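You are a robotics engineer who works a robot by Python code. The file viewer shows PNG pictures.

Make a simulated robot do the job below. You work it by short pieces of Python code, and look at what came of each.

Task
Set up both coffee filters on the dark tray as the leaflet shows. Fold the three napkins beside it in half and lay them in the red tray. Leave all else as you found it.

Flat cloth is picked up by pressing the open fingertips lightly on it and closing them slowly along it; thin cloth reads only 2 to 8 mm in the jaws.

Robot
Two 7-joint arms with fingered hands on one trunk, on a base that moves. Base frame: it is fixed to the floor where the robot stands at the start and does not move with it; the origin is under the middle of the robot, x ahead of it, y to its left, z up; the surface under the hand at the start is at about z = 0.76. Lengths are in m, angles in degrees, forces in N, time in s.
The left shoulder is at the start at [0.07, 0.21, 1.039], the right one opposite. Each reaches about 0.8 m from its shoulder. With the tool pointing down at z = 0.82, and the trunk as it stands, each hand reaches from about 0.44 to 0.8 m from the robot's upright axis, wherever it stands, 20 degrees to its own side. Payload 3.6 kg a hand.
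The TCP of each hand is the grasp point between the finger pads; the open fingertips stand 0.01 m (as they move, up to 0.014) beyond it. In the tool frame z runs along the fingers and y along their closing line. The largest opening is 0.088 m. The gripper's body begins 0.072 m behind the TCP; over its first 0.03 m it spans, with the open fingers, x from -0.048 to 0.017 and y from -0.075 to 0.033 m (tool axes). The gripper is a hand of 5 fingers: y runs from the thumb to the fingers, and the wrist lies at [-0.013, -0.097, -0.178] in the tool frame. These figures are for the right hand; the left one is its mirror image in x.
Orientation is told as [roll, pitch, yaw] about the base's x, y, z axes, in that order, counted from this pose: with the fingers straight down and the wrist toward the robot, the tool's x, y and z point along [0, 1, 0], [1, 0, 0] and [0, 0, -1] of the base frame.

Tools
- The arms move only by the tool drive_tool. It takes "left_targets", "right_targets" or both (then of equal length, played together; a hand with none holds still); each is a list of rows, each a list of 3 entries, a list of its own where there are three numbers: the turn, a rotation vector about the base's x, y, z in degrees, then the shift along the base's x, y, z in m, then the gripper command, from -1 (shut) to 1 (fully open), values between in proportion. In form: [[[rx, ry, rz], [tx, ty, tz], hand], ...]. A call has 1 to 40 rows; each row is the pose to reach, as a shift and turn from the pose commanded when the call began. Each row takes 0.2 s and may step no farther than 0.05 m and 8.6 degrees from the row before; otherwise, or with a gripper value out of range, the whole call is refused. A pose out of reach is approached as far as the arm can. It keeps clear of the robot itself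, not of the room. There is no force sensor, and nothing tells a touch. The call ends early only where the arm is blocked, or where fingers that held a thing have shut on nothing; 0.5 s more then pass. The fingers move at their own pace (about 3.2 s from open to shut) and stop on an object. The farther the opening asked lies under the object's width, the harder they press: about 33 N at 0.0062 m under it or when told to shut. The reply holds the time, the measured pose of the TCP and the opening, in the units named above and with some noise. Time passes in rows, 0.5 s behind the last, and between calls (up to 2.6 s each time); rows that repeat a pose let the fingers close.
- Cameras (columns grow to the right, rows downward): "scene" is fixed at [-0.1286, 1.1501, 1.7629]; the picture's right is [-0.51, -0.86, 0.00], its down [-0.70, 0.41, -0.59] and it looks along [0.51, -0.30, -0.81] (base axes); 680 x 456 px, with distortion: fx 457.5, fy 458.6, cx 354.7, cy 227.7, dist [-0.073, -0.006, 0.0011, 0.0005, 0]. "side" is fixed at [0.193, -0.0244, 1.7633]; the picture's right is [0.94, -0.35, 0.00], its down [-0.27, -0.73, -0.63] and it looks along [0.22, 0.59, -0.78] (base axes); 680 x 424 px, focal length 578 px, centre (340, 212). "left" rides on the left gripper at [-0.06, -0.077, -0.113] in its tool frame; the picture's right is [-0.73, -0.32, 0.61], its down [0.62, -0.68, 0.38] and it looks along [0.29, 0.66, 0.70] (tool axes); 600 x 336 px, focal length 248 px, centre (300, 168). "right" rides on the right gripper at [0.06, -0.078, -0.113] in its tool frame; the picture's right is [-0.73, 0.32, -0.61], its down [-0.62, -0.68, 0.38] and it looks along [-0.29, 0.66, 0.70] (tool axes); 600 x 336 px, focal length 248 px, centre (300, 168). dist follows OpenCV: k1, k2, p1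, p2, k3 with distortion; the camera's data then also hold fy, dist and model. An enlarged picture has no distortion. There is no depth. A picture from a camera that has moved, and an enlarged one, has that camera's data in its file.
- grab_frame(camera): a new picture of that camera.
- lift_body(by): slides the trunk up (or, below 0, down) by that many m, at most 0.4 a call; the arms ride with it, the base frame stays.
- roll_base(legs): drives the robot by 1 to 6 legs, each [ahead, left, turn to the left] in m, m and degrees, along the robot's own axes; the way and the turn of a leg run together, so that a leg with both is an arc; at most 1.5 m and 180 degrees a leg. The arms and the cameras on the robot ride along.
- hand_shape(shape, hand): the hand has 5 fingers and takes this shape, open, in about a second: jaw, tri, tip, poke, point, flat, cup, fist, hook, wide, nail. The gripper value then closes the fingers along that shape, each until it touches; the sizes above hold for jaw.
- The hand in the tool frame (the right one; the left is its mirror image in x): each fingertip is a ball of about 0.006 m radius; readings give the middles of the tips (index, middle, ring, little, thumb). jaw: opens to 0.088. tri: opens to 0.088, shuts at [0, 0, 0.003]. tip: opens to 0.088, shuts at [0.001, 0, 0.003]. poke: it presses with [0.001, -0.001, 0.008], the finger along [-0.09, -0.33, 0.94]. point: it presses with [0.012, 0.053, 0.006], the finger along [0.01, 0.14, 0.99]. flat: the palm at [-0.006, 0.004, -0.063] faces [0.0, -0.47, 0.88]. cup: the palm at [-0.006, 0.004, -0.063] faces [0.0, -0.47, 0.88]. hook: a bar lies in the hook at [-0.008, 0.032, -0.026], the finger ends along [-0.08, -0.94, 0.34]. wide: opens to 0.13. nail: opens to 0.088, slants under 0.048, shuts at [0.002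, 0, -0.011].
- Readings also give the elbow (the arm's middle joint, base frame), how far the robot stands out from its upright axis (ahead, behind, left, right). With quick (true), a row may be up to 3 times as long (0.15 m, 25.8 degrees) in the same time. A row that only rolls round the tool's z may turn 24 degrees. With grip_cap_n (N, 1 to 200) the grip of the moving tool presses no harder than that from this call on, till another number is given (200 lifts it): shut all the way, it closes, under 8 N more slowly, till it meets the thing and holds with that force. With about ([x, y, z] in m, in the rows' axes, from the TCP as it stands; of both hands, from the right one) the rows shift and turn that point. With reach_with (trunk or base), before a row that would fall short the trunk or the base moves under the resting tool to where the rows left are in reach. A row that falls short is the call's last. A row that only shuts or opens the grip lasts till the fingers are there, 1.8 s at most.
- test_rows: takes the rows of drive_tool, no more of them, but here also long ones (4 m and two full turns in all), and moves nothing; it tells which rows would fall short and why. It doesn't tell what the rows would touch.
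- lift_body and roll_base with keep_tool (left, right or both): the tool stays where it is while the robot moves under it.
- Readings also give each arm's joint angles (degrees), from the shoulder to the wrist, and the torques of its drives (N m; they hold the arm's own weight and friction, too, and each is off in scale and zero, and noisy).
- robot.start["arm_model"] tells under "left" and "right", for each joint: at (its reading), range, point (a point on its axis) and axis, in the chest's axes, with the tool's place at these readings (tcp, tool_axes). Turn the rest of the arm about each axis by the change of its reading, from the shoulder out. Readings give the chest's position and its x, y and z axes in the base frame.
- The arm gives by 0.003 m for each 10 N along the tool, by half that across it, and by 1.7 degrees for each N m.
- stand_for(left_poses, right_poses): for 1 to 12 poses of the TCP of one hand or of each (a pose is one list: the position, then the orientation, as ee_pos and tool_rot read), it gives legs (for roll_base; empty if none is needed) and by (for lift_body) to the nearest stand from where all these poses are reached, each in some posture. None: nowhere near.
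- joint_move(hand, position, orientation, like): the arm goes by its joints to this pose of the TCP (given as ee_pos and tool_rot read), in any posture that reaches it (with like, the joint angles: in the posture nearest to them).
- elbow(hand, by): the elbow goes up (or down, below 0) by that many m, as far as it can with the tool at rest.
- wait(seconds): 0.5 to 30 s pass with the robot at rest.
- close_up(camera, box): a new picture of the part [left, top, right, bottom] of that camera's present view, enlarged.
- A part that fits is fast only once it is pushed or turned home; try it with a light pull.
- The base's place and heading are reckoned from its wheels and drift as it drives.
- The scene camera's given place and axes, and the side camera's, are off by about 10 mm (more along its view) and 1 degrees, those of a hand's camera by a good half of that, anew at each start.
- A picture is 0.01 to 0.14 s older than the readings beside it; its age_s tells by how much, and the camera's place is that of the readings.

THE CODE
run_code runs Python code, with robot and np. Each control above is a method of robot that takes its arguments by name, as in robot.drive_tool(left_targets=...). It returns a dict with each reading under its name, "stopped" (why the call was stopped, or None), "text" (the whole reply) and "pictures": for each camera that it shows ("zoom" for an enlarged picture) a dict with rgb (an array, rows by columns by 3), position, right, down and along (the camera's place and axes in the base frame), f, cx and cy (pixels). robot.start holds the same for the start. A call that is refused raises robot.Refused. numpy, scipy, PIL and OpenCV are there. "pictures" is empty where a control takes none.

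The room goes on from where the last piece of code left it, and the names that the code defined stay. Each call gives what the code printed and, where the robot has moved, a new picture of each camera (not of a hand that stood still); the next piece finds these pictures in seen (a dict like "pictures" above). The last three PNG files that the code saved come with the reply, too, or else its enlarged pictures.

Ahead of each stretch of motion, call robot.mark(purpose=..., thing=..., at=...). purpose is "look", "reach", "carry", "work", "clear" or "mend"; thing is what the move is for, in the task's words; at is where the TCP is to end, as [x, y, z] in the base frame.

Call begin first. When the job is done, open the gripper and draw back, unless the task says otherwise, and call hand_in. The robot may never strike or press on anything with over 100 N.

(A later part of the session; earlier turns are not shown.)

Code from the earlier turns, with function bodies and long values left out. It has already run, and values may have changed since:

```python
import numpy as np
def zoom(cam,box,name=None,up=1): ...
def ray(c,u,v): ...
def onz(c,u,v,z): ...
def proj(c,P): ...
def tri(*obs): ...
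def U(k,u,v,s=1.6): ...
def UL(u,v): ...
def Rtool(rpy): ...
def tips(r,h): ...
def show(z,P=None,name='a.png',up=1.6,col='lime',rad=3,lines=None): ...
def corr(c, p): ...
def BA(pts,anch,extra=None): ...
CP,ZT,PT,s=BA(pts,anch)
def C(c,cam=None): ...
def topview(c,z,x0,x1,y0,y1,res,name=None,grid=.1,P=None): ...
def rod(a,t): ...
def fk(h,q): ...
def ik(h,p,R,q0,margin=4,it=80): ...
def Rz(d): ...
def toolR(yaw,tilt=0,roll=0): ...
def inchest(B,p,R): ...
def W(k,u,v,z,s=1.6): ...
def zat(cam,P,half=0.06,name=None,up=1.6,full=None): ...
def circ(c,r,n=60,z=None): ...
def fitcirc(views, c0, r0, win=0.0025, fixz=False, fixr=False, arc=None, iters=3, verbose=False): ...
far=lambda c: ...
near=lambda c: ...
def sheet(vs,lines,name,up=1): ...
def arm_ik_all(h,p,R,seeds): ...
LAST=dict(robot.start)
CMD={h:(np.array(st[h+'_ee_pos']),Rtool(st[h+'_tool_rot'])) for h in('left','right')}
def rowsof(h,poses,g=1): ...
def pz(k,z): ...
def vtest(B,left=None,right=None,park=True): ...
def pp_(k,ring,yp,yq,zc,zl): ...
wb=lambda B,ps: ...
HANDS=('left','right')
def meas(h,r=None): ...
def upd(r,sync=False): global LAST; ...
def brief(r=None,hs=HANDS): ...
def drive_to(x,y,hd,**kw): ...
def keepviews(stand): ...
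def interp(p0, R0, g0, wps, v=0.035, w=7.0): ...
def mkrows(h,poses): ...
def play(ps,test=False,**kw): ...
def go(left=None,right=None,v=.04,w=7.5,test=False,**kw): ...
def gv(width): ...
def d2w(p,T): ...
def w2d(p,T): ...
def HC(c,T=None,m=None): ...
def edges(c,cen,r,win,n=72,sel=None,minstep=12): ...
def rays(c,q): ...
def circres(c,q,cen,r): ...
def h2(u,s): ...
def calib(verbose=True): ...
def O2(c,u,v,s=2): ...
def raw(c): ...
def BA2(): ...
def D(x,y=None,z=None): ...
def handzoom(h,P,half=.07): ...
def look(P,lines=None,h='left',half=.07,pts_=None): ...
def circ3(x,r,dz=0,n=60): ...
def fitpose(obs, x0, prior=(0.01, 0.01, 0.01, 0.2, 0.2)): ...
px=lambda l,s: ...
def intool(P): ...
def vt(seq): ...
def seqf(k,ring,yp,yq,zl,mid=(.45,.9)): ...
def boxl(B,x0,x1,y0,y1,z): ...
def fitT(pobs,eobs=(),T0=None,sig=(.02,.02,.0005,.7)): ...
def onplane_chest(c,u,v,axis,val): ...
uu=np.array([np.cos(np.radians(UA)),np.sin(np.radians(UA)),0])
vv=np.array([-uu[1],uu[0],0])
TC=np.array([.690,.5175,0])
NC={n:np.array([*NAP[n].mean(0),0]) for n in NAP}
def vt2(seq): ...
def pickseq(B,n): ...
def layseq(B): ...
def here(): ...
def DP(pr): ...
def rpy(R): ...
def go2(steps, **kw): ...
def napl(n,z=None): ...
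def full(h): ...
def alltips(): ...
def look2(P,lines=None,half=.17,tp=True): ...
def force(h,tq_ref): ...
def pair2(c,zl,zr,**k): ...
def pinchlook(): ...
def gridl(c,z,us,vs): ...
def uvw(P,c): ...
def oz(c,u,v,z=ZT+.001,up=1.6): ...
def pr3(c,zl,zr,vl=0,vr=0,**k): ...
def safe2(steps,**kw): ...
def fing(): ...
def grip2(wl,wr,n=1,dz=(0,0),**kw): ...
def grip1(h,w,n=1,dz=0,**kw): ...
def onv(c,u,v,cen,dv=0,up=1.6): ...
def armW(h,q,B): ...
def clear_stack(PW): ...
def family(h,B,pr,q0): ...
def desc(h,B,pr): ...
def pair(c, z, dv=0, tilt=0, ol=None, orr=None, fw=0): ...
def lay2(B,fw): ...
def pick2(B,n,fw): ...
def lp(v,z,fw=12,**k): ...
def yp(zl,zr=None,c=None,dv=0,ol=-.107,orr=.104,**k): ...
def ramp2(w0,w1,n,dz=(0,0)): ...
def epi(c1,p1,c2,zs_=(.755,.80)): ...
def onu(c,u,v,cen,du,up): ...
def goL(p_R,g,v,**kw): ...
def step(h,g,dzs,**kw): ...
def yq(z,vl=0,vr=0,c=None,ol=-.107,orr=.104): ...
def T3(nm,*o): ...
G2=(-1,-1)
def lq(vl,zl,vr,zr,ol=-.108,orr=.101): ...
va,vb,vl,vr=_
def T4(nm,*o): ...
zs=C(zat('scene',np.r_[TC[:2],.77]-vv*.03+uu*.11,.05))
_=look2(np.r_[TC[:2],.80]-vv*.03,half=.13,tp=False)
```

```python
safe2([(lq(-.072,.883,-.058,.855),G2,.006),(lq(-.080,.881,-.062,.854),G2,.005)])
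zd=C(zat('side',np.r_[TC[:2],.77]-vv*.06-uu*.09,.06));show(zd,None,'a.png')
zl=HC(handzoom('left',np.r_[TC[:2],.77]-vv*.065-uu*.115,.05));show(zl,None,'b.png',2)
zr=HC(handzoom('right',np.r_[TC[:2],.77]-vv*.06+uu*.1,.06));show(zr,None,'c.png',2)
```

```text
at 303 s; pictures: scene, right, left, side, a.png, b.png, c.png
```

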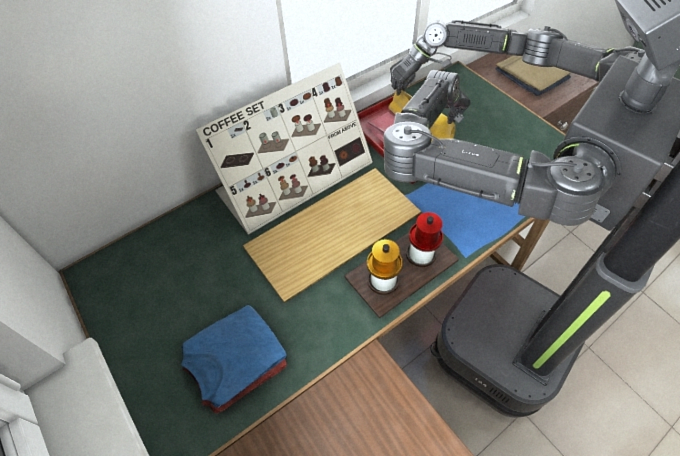

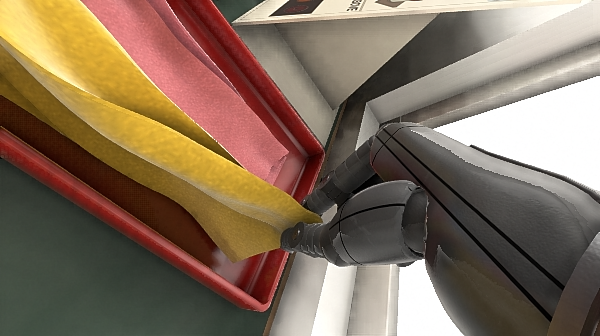

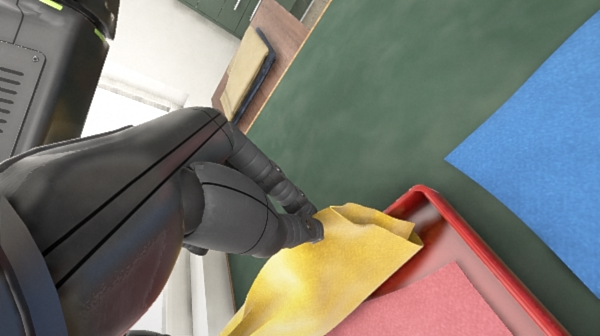

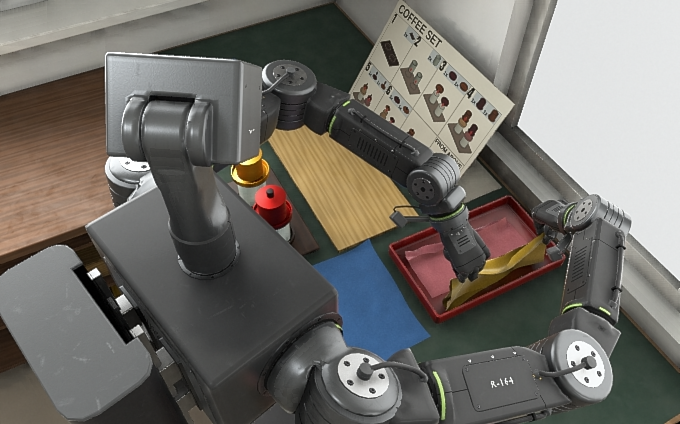

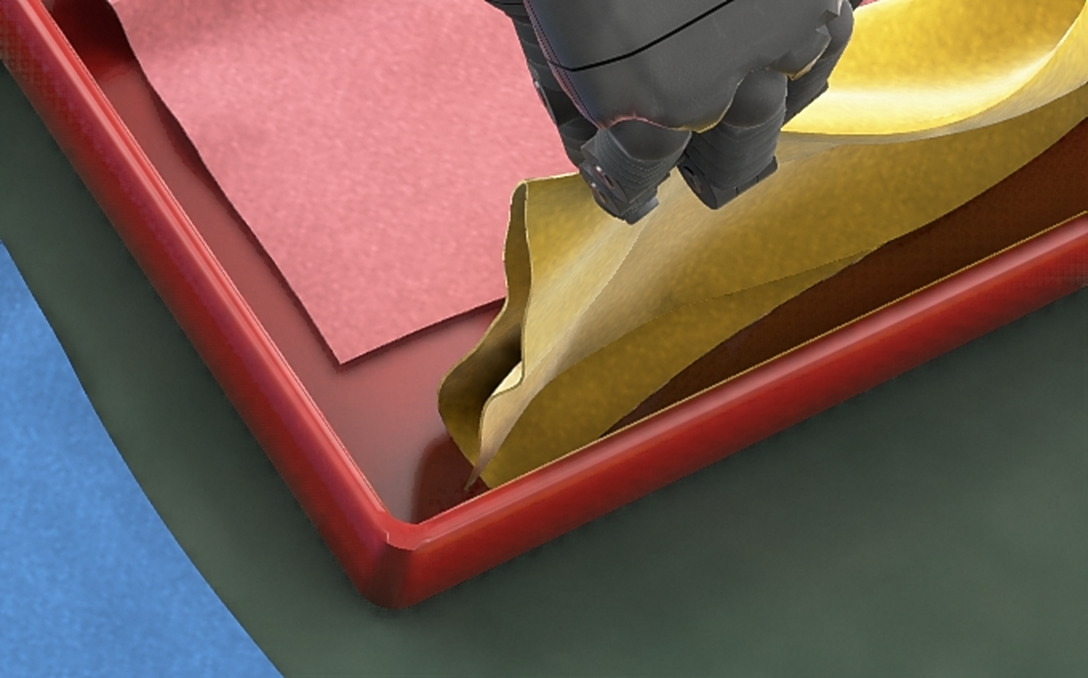

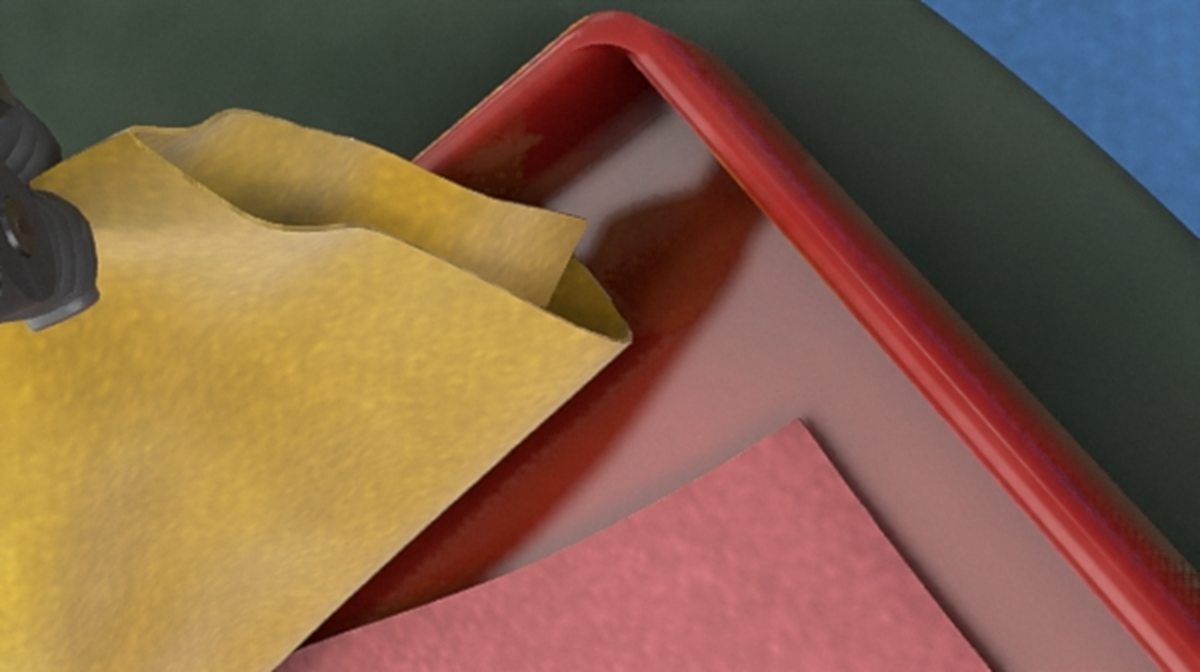

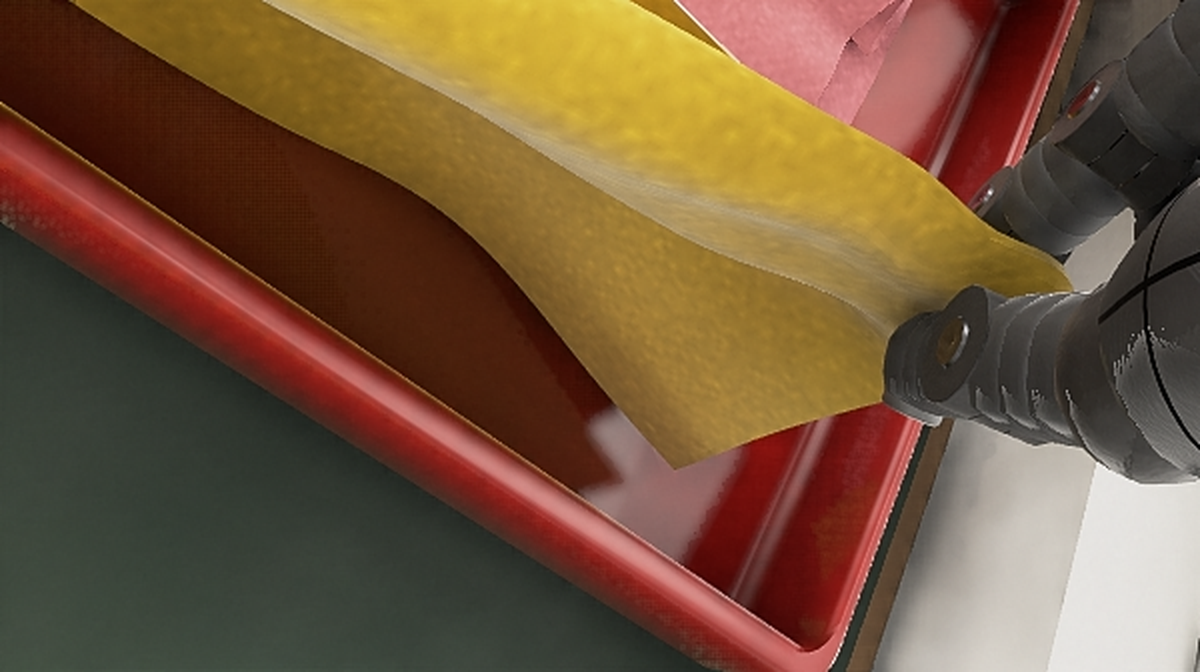

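```python
robot.mark(purpose='carry',thing='yellow napkin',at=DP(lq(.018,.79,.008,.786)[0])[0].tolist())
safe2([(lq(-.075,.872,-.058,.847),G2,.005),(lq(-.05,.848,-.04,.829),G2,.009),(lq(-.01,.812,-.012,.803),G2,.011),(lq(.018,.790,.008,.786),G2,.009)]);print(LAST['left_elbow'])
_=look2(np.r_[TC[:2],.78],half=.13,tp=False)
```

```text
[0.323, 0.8, 1.057]
at 307 s; pictures: scene, right, left, side, a.png, b.png, c.png
```

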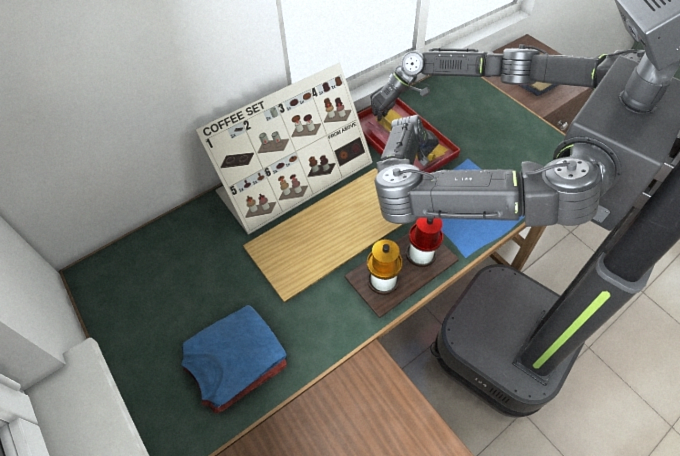

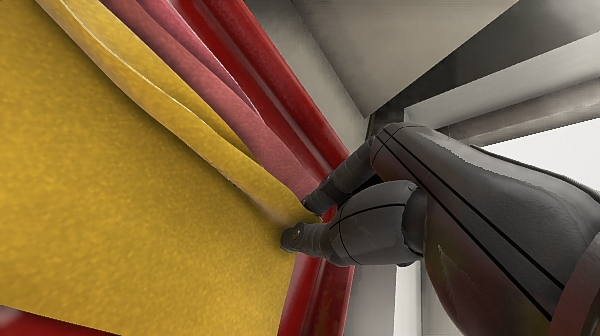

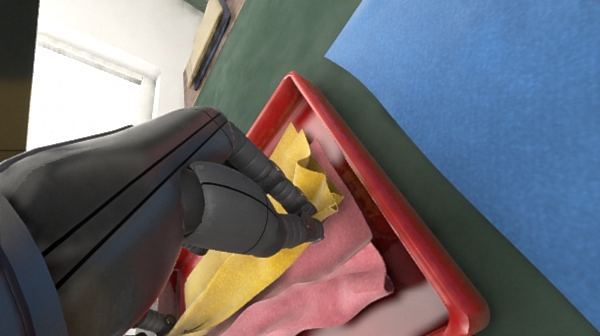

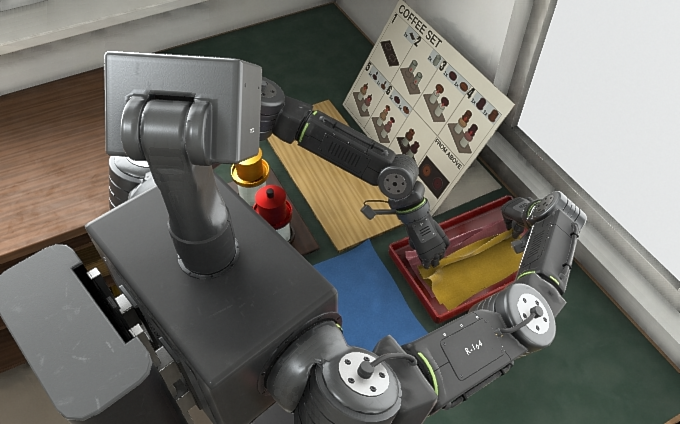

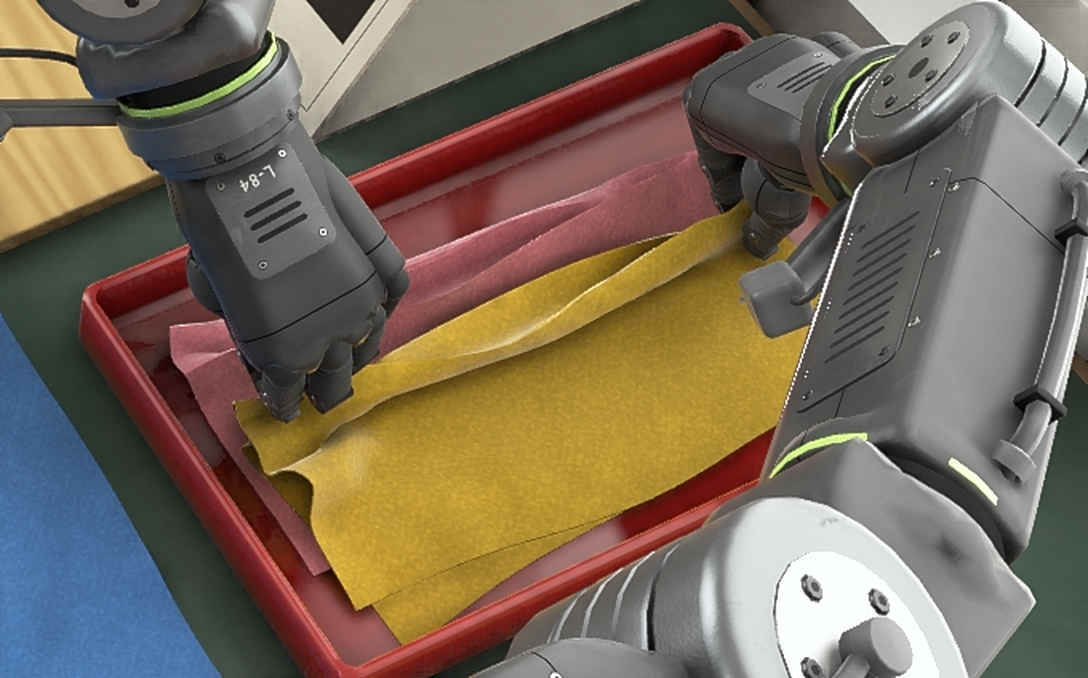

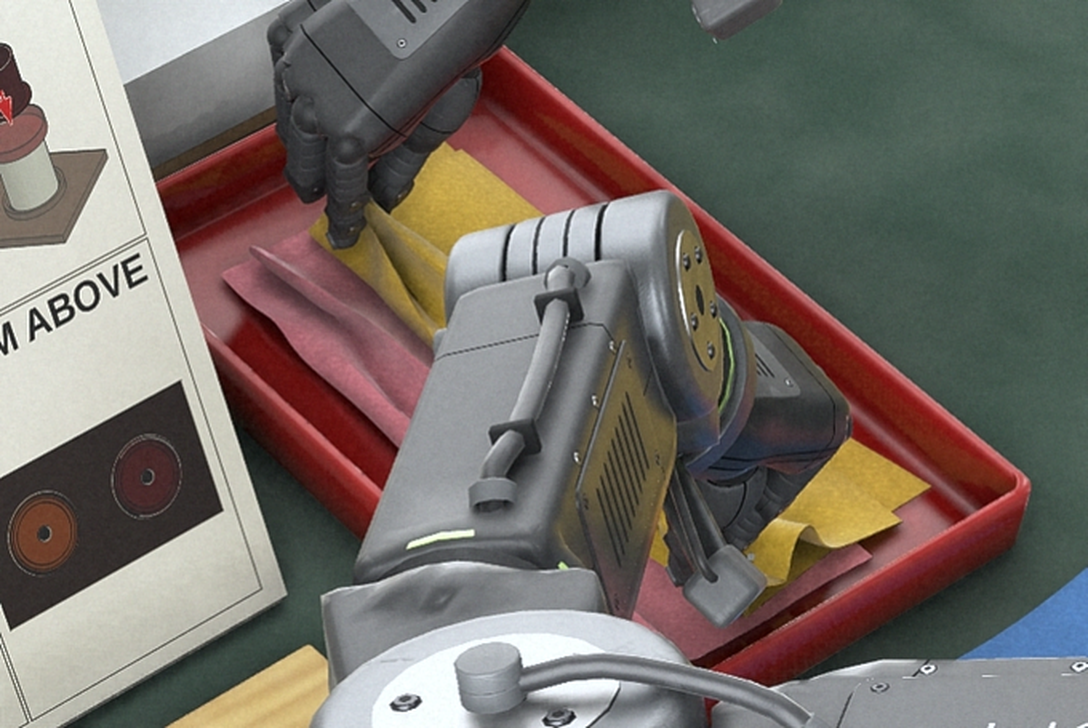

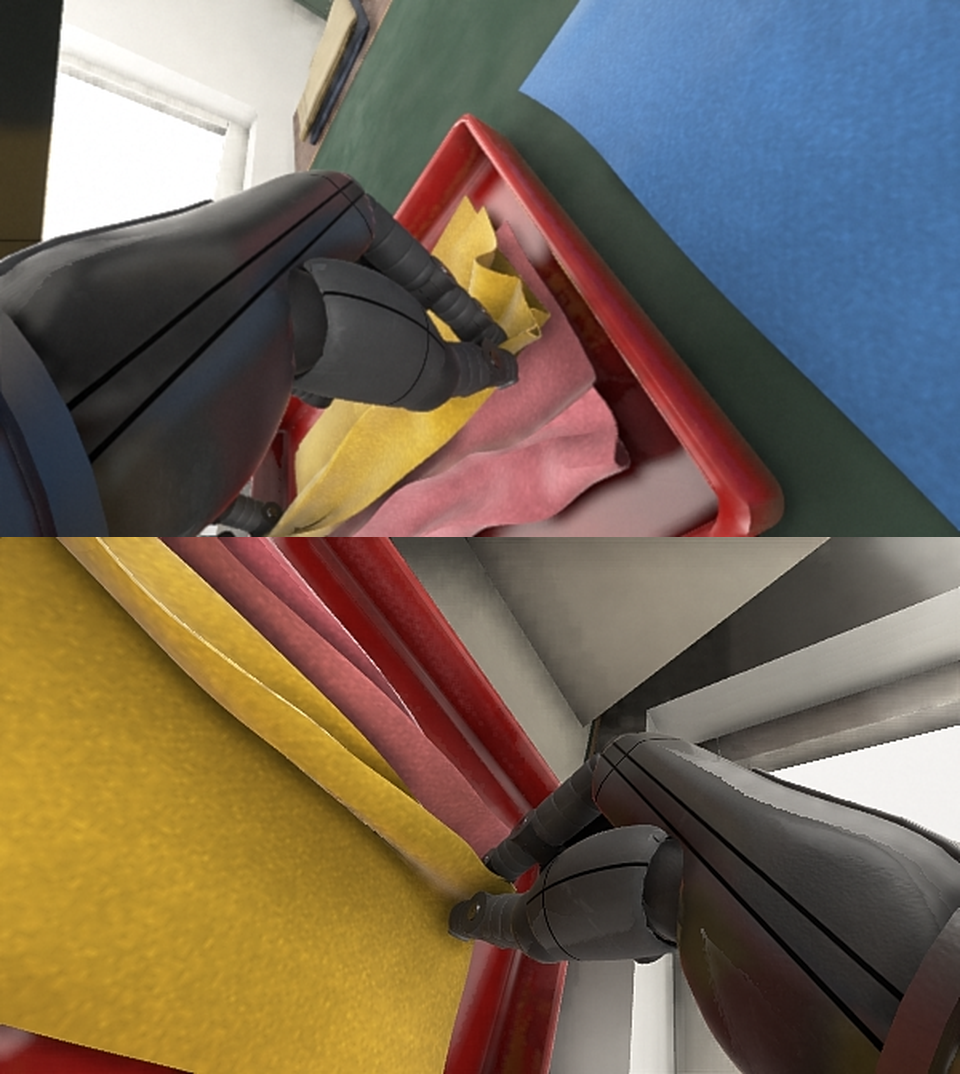

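```python
safe2([(lq(.037,.790,.023,.786),G2,.006)])
robot.mark(purpose='clear',thing='yellow napkin',at=DP(lq(.04,.82,.03,.82)[0])[0].tolist())
grip2(.02,.02,n=1)
safe2([(lq(.041,.80,.035,.79),gv(.02),.005),(lq(.041,.825,.04,.82),gv(.02),.012)]);print(LAST['left_elbow'])
_=look2(np.r_[TC[:2],.78],half=.13,tp=False)
```

```text
t 309.6 stopped None
left z 0.7898 w 0.0221 idx [0.     0.016  0.0033] mid [ 0.0069 -0.0024 -0.0401] th [ 0.0003 -0.0173  0.0011] F [ 0.9 -8.4 -5.1]
right z 0.785 w 0.0204 idx [-0.0006  0.0153  0.0034] mid [-0.0073 -0.0037 -0.04  ] th [-0.0001 -0.0166  0.0035] F [-3.  -4.5 -2.5]
[0.31, 0.817, 1.077]
at 311 s; pictures: scene, right, left, side, a.png, b.png, c.png
```

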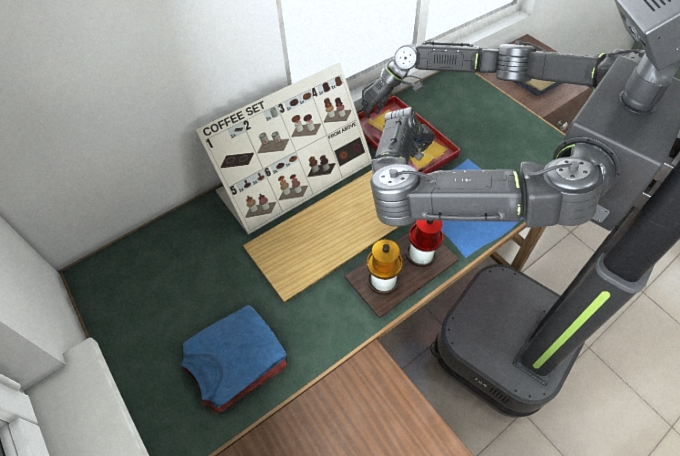

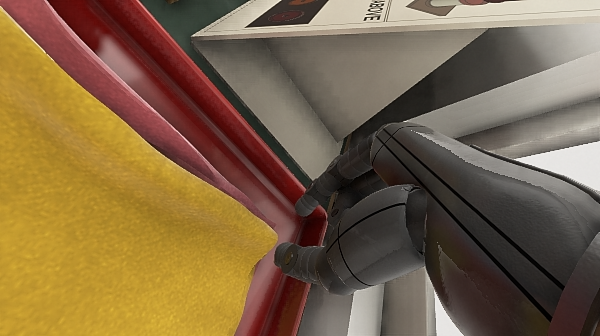

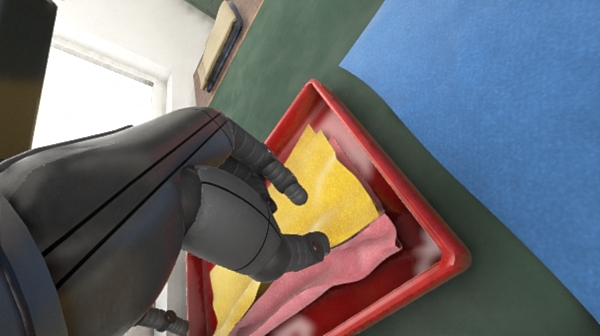

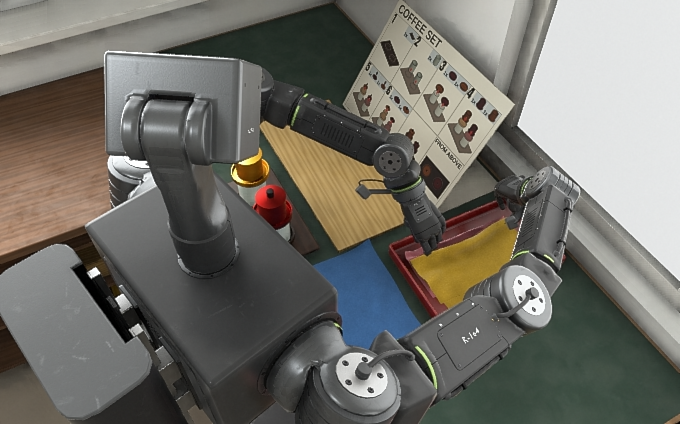

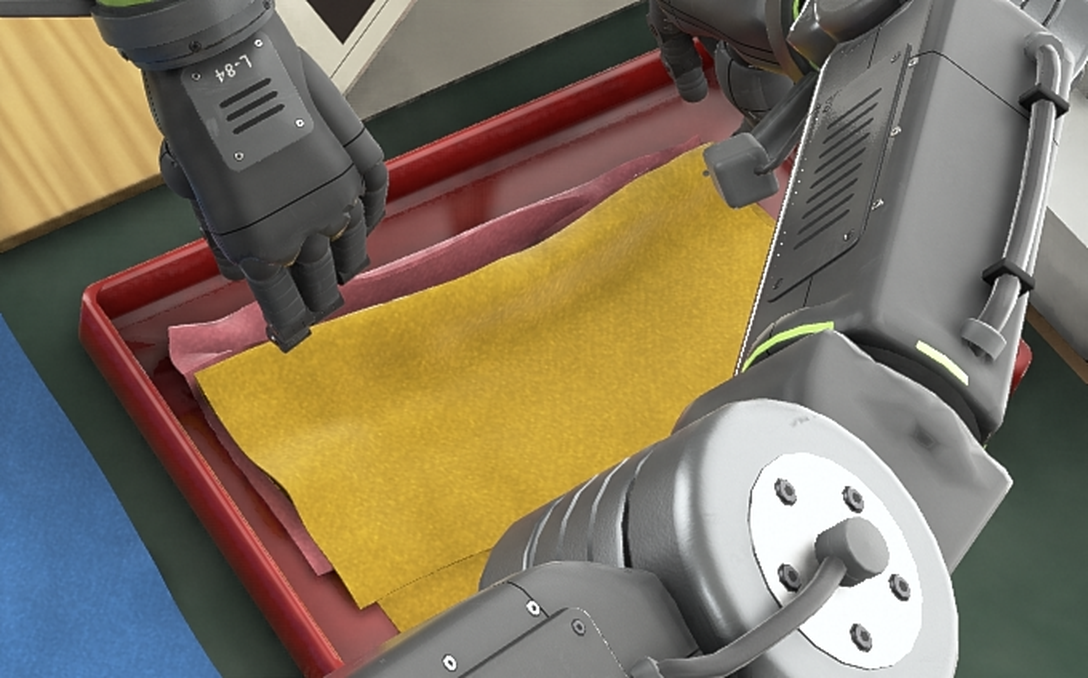

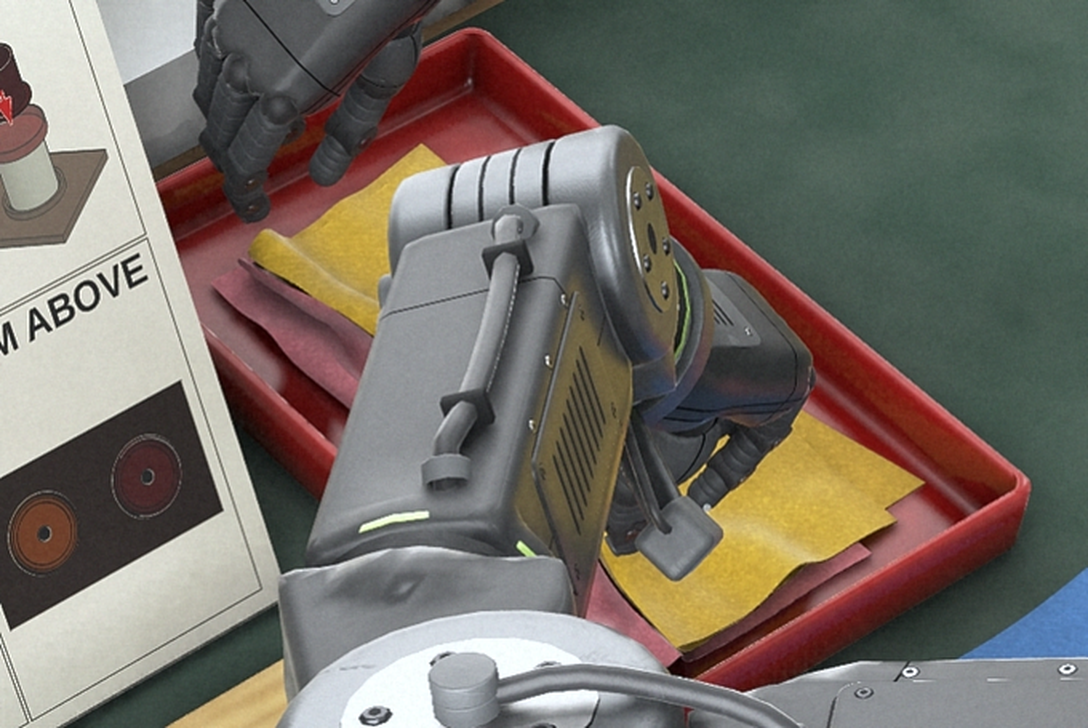

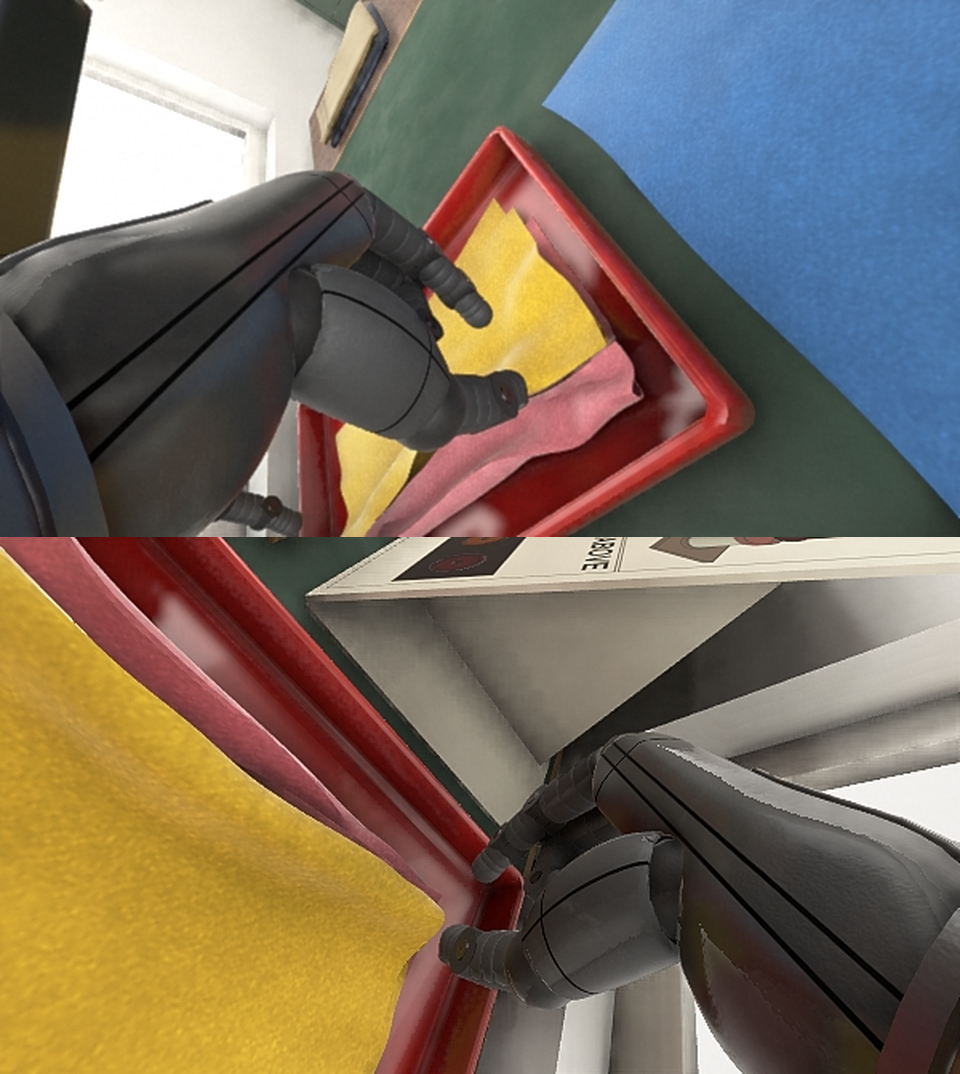

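```python
va,vb,vl,vr=_
pt=T4('top near',(va,(357,610)),(vb,(898,523)));pb=oz(vb,925,482,.7664);print('bot near',uvw(pb,TC),np.linalg.norm((pt-pb)[:2]))
T4('yfold near',(va,(194,374)),(vb,(681,647)));T4('yfold far',(va,(712,143)),(vb,(255,240)))
print('far corner',uvw(oz(vb,421,144,.769),TC),'pink far fold',uvw(oz(vb,212,283,.769),TC),'pink near fold',uvw(oz(va,169,326,.778),TC),'pink near corner',uvw(oz(va,317,575,.7665),TC))
zs=C(zat('scene',np.r_[TC[:2],.77]-vv*.0+uu*.11,.05));show(zs,None,'a.png')
for k in ['b_mm','b_mp','b_pp','b_pm']: print(k,uvw(PT[k],NC['blue']))
def bp(zl,zr=None,vl=0,vr=0,ol=-.105,orr=.103,fw=12): return pr3(NC['blue'],zl,zl if zr is None else zr,vl,vr,fw=fw,ol=ol,orr=orr)
for B in [(.05,.38,25,1.149),(0,.36,22.6,1.149),(-.04,.33,22.6,1.149),(-.08,.30,22.6,1.149),(-.1,.36,22.6,1.149)]:
    for fw in(12,0):
        print(B,fw,vt2([(B,bp(z,fw=fw)) for z in(.86,.769,.92)]),'|',desc('left',B,bp(.769,fw=fw)[0]).split('near:')[-1])
```

```text
top near [[-0.123  -0.0621  0.7675]] [0.0002 0.0002]
bot near [[-0.1128 -0.0845  0.7664]] 0.024578533774287436
yfold near [[-0.1292  0.0465  0.7795]] [0.0003 0.0003]
yfold far [[0.11   0.0468 0.7878]] [0.0006 0.0006]
far corner [[ 0.1324 -0.0501  0.769 ]] pink far fold [[0.1182 0.0606 0.769 ]] pink near fold [[-0.1255  0.0709  0.778 ]] pink near corner [[-0.1281 -0.0429  0.7665]]
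b_mm [[-0.1239 -0.1255  0.763 ]]
b_mp [[-0.1235  0.1257  0.7634]]
b_pp [[0.1235 0.1235 0.7728]]
b_pm [[ 0.1239 -0.1236  0.7623]]
(0.05, 0.38, 25, 1.149) 12 left hand would fall short: row 3 (row 3: joint 4 at its end (1 is at the shoulder); short by 0.01 m and 0.0 degrees; the last pose is in reach with the trunk moved by 0.05 m |  elb [0.154 0.847 1.021] clr 0.026
(0.05, 0.38, 25, 1.149) 0 every row is in reach |  elb [0.183 0.84  1.044] clr 0.007
(0, 0.36, 22.6, 1.149) 12 every row is in reach |  elb [0.129 0.829 1.043] clr 0.035
(0, 0.36, 22.6, 1.149) 0 every row is in reach |  elb [0.151 0.82  1.054] clr 0.016
(-0.04, 0.33, 22.6, 1.149) 12 every row is in reach |  elb [0.094 0.801 1.057] clr 0.044
(-0.04, 0.33, 22.6, 1.149) 0 every row is in reach |  elb [0.11  0.79  1.055] clr 0.023
(-0.08, 0.3, 22.6, 1.149) 12 every row is in reach |  elb [0.057 0.769 1.056] clr 0.049
(-0.08, 0.3, 22.6, 1.149) 0 every row is in reach |  elb [0.076 0.755 1.052] clr 0.030
(-0.1, 0.36, 22.6, 1.149) 12 every row is in reach |  elb [0.082 0.794 1.053] clr 0.046
(-0.1, 0.36, 22.6, 1.149) 0 every row is in reach |  elb [0.094 0.779 1.047] clr 0.026
at 311 s; pictures: scene, side, a.png
```

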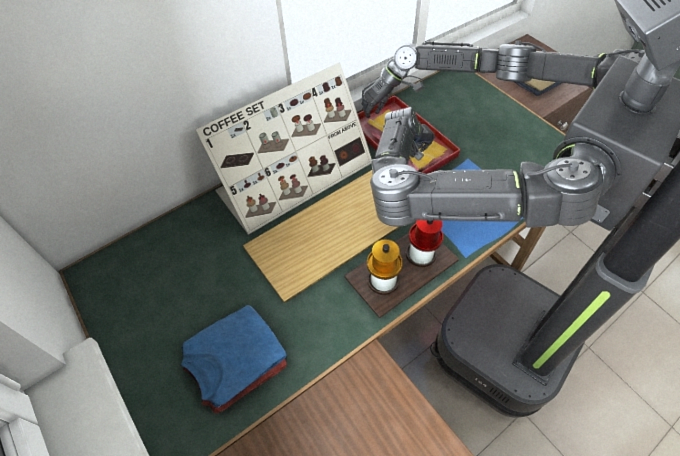

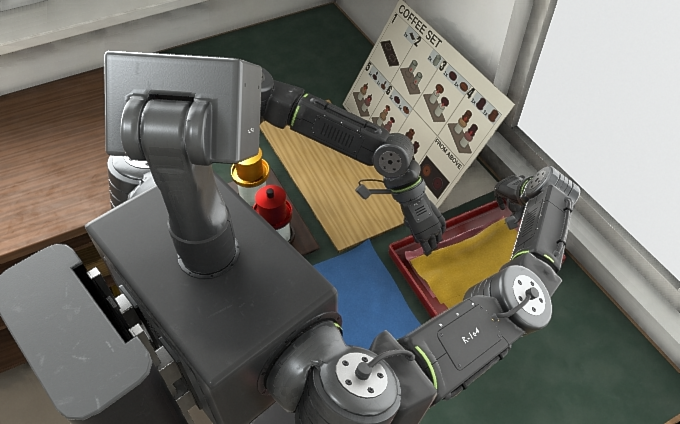

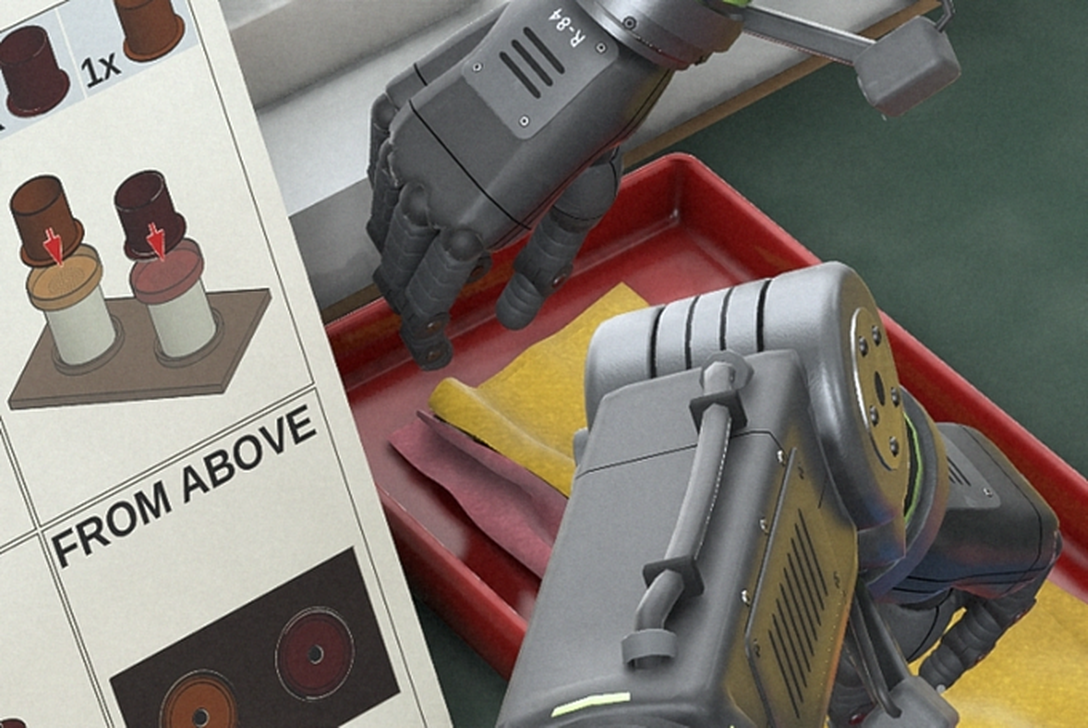

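```python
def idxpose(u,v,z,tilt=-12,tip=(-.0003,.0477,.0017)):
    R=pair(TC,z,tilt=tilt,fw=12)[0][1];P=np.r_[TC[:2],z]+uu*u+vv*v
    return (P-R@np.array(tip),R)
rUp=lq(0,.88,-.02,.88)[1]
robot.mark(purpose='mend',thing='yellow napkin',at=DP(idxpose(-.119,-.052,.7712))[0].tolist())
mid=idxpose(-.119,-.052,.80)
go2([((mid,rUp),1,.006)])
go(left=[(*DP(idxpose(-.119,-.052,.778)),1,.008)]);brief();fing()
print(uvw(alltips(),TC)[[0,4]])
zl=HC(handzoom('left',np.r_[TC[:2],.768]-vv*.06-uu*.118,.035));show(zl,None,'a.png',2)
zd=C(zat('side',np.r_[TC[:2],.77]-vv*.06-uu*.11,.05));show(zd,None,'b.png')
zd2=C(zat('side',np.r_[TC[:2],.77],.12));show(zd2,None,'c.png')
```

```text
t 317.4 stopped None base [0.141, 0.3654, 22.6] chest [0.1431, 0.3638, 1.149]
  left [0.5754, 0.5126, 0.7895] [12.2, 11.8, -83.1] w 0.0783 cmd [0.5755 0.5128 0.7892] q [78.4, 21.3, -105.5, 94.5, 81.7, -44.3, -36.5] elb [0.357, 0.773, 1.082]
  right [0.7956, 0.5251, 0.8795] [-12.0, 0.0, 96.9] w 0.0861 cmd [0.7956 0.5252 0.8796] q [70.2, 23.6, -67.5, 57.2, 88.1, -58.5, -54.5] elb [0.579, 0.211, 1.061]
left z 0.7895 w 0.0783 idx [-0.0004  0.0491  0.0027] mid [ 0.0067 -0.0034 -0.0388] th [ 0.0009 -0.0505  0.0012] F [-1.2 -6.  -3.6]
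right z 0.8795 w 0.0861 idx [0.0001 0.0477 0.0025] mid [-0.0073 -0.0037 -0.04  ] th [ 0.0006 -0.0493  0.0002] F [-3.  -3.8 -3.4]
[[-0.119  -0.0534  0.7772]
 [-0.118   0.0438  0.7993]]
at 320 s; pictures: scene, right, left, side, a.png, b.png, c.png
```

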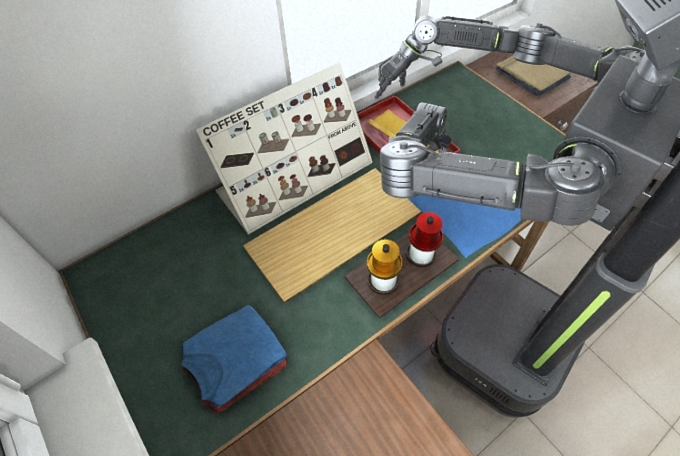

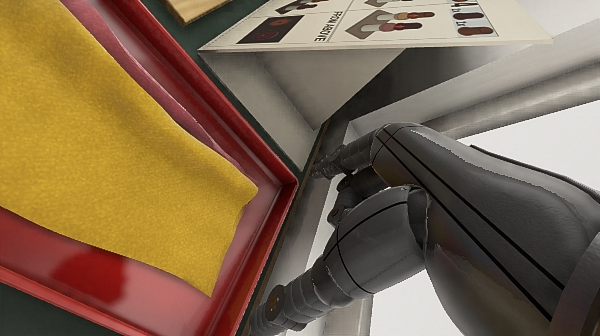

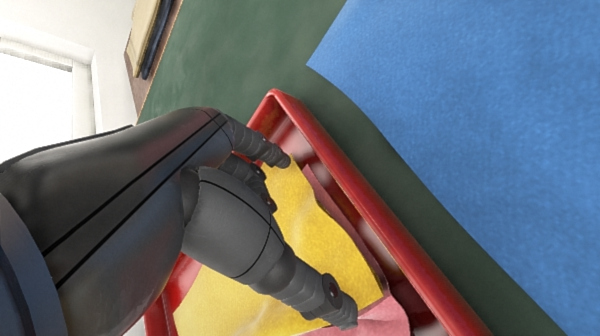

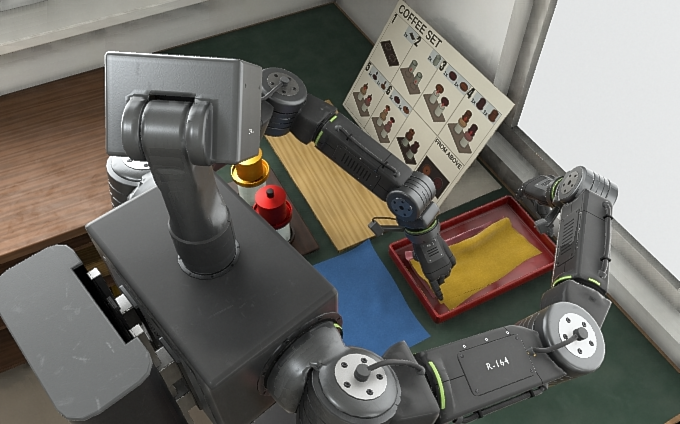

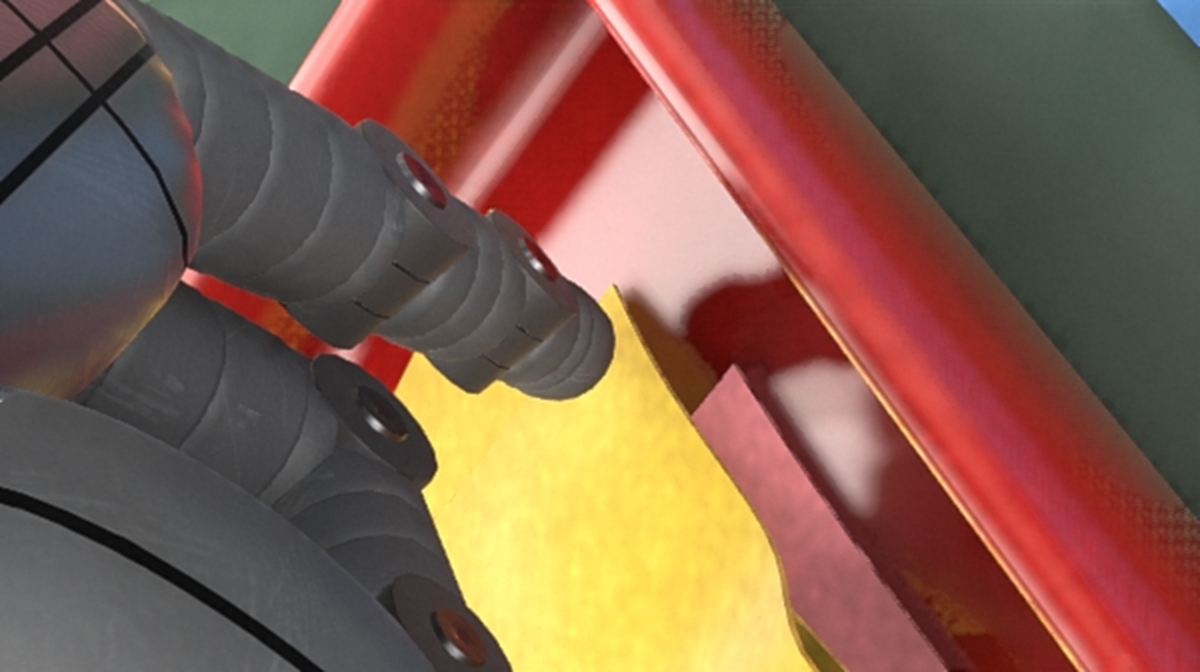

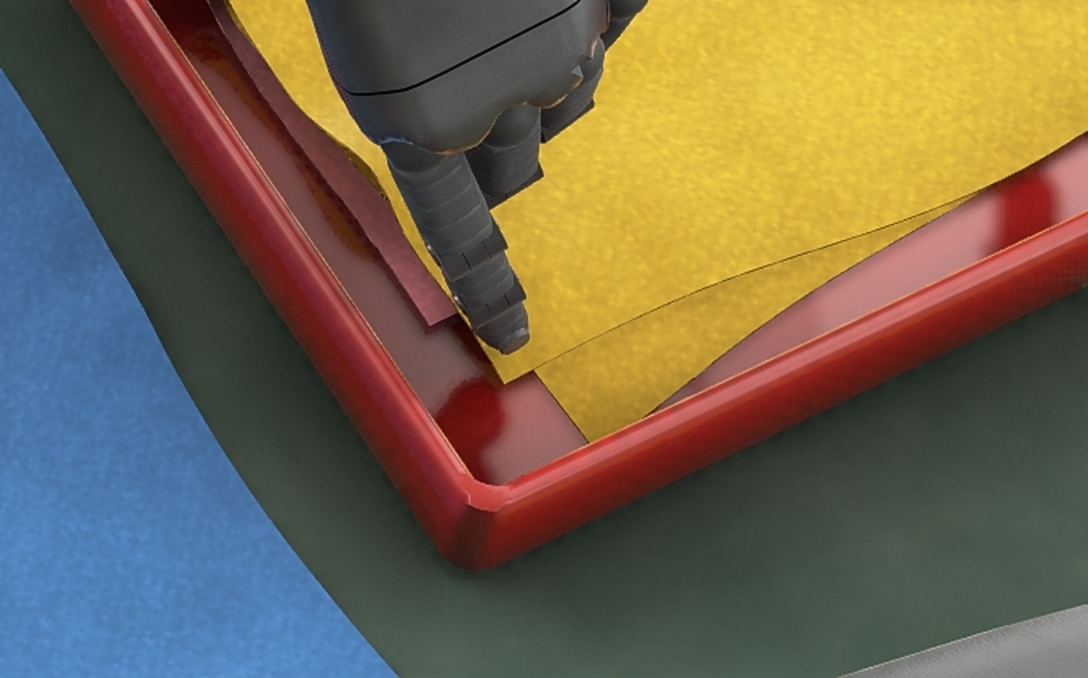

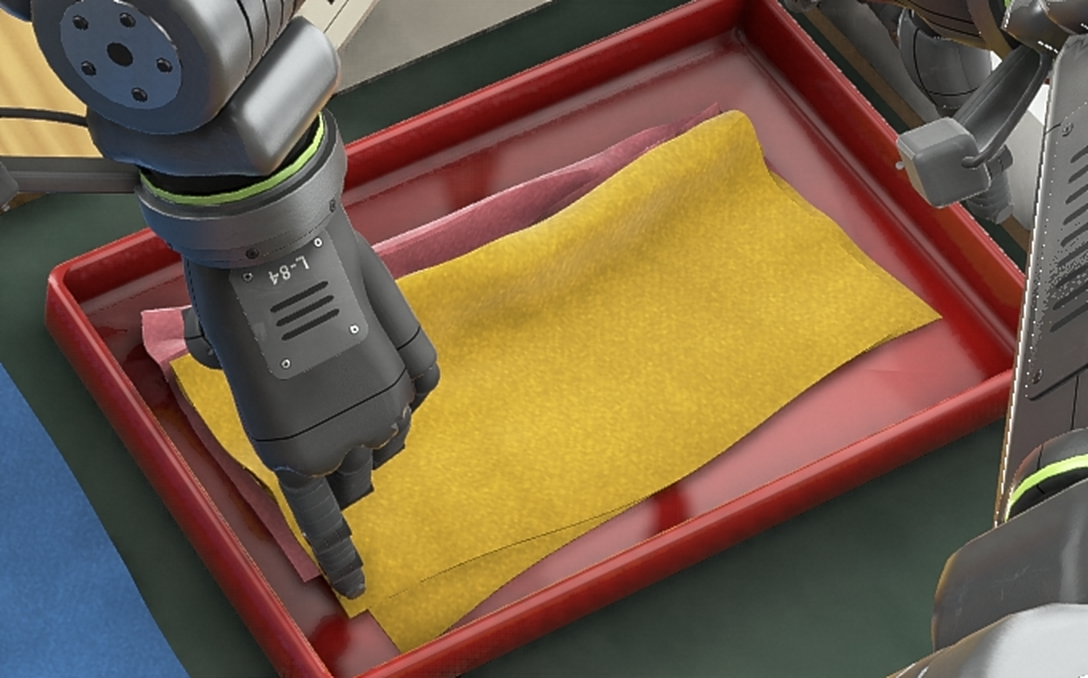

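```python
def rowsL(poses,g=1): return play({'left':[(*DP(p),g) for p in poses]})
ip=lambda v,z,u=-.119: idxpose(u,v,z)
rowsL([ip(-.051,.774),ip(-.051,.7718),ip(-.051,.7718),ip(-.051,.7718),ip(-.072,.7718),ip(-.072,.7718),ip(-.072,.78),ip(-.07,.80)]);fing()
zd=C(zat('side',np.r_[TC[:2],.77]-vv*.06-uu*.11,.05));show(zd,None,'b.png')
zl=HC(handzoom('left',np.r_[TC[:2],.768]-vv*.06-uu*.118,.045));show(zl,None,'a.png',2)
zd2=C(zat('side',np.r_[TC[:2],.77],.12));show(zd2,None,'c.png')
```

```text
left z 0.8111 w 0.0783 idx [-0.0004  0.0491  0.0027] mid [ 0.0067 -0.0034 -0.0388] th [ 0.0009 -0.0505  0.0012] F [-2.6 -5.9 -4.2]
right z 0.8795 w 0.0861 idx [0.0001 0.0477 0.0025] mid [-0.0073 -0.0037 -0.04  ] th [ 0.0006 -0.0493  0.0002] F [-4.1 -4.5 -3.1]
at 328 s; pictures: scene, left, side, b.png, a.png, c.png
```

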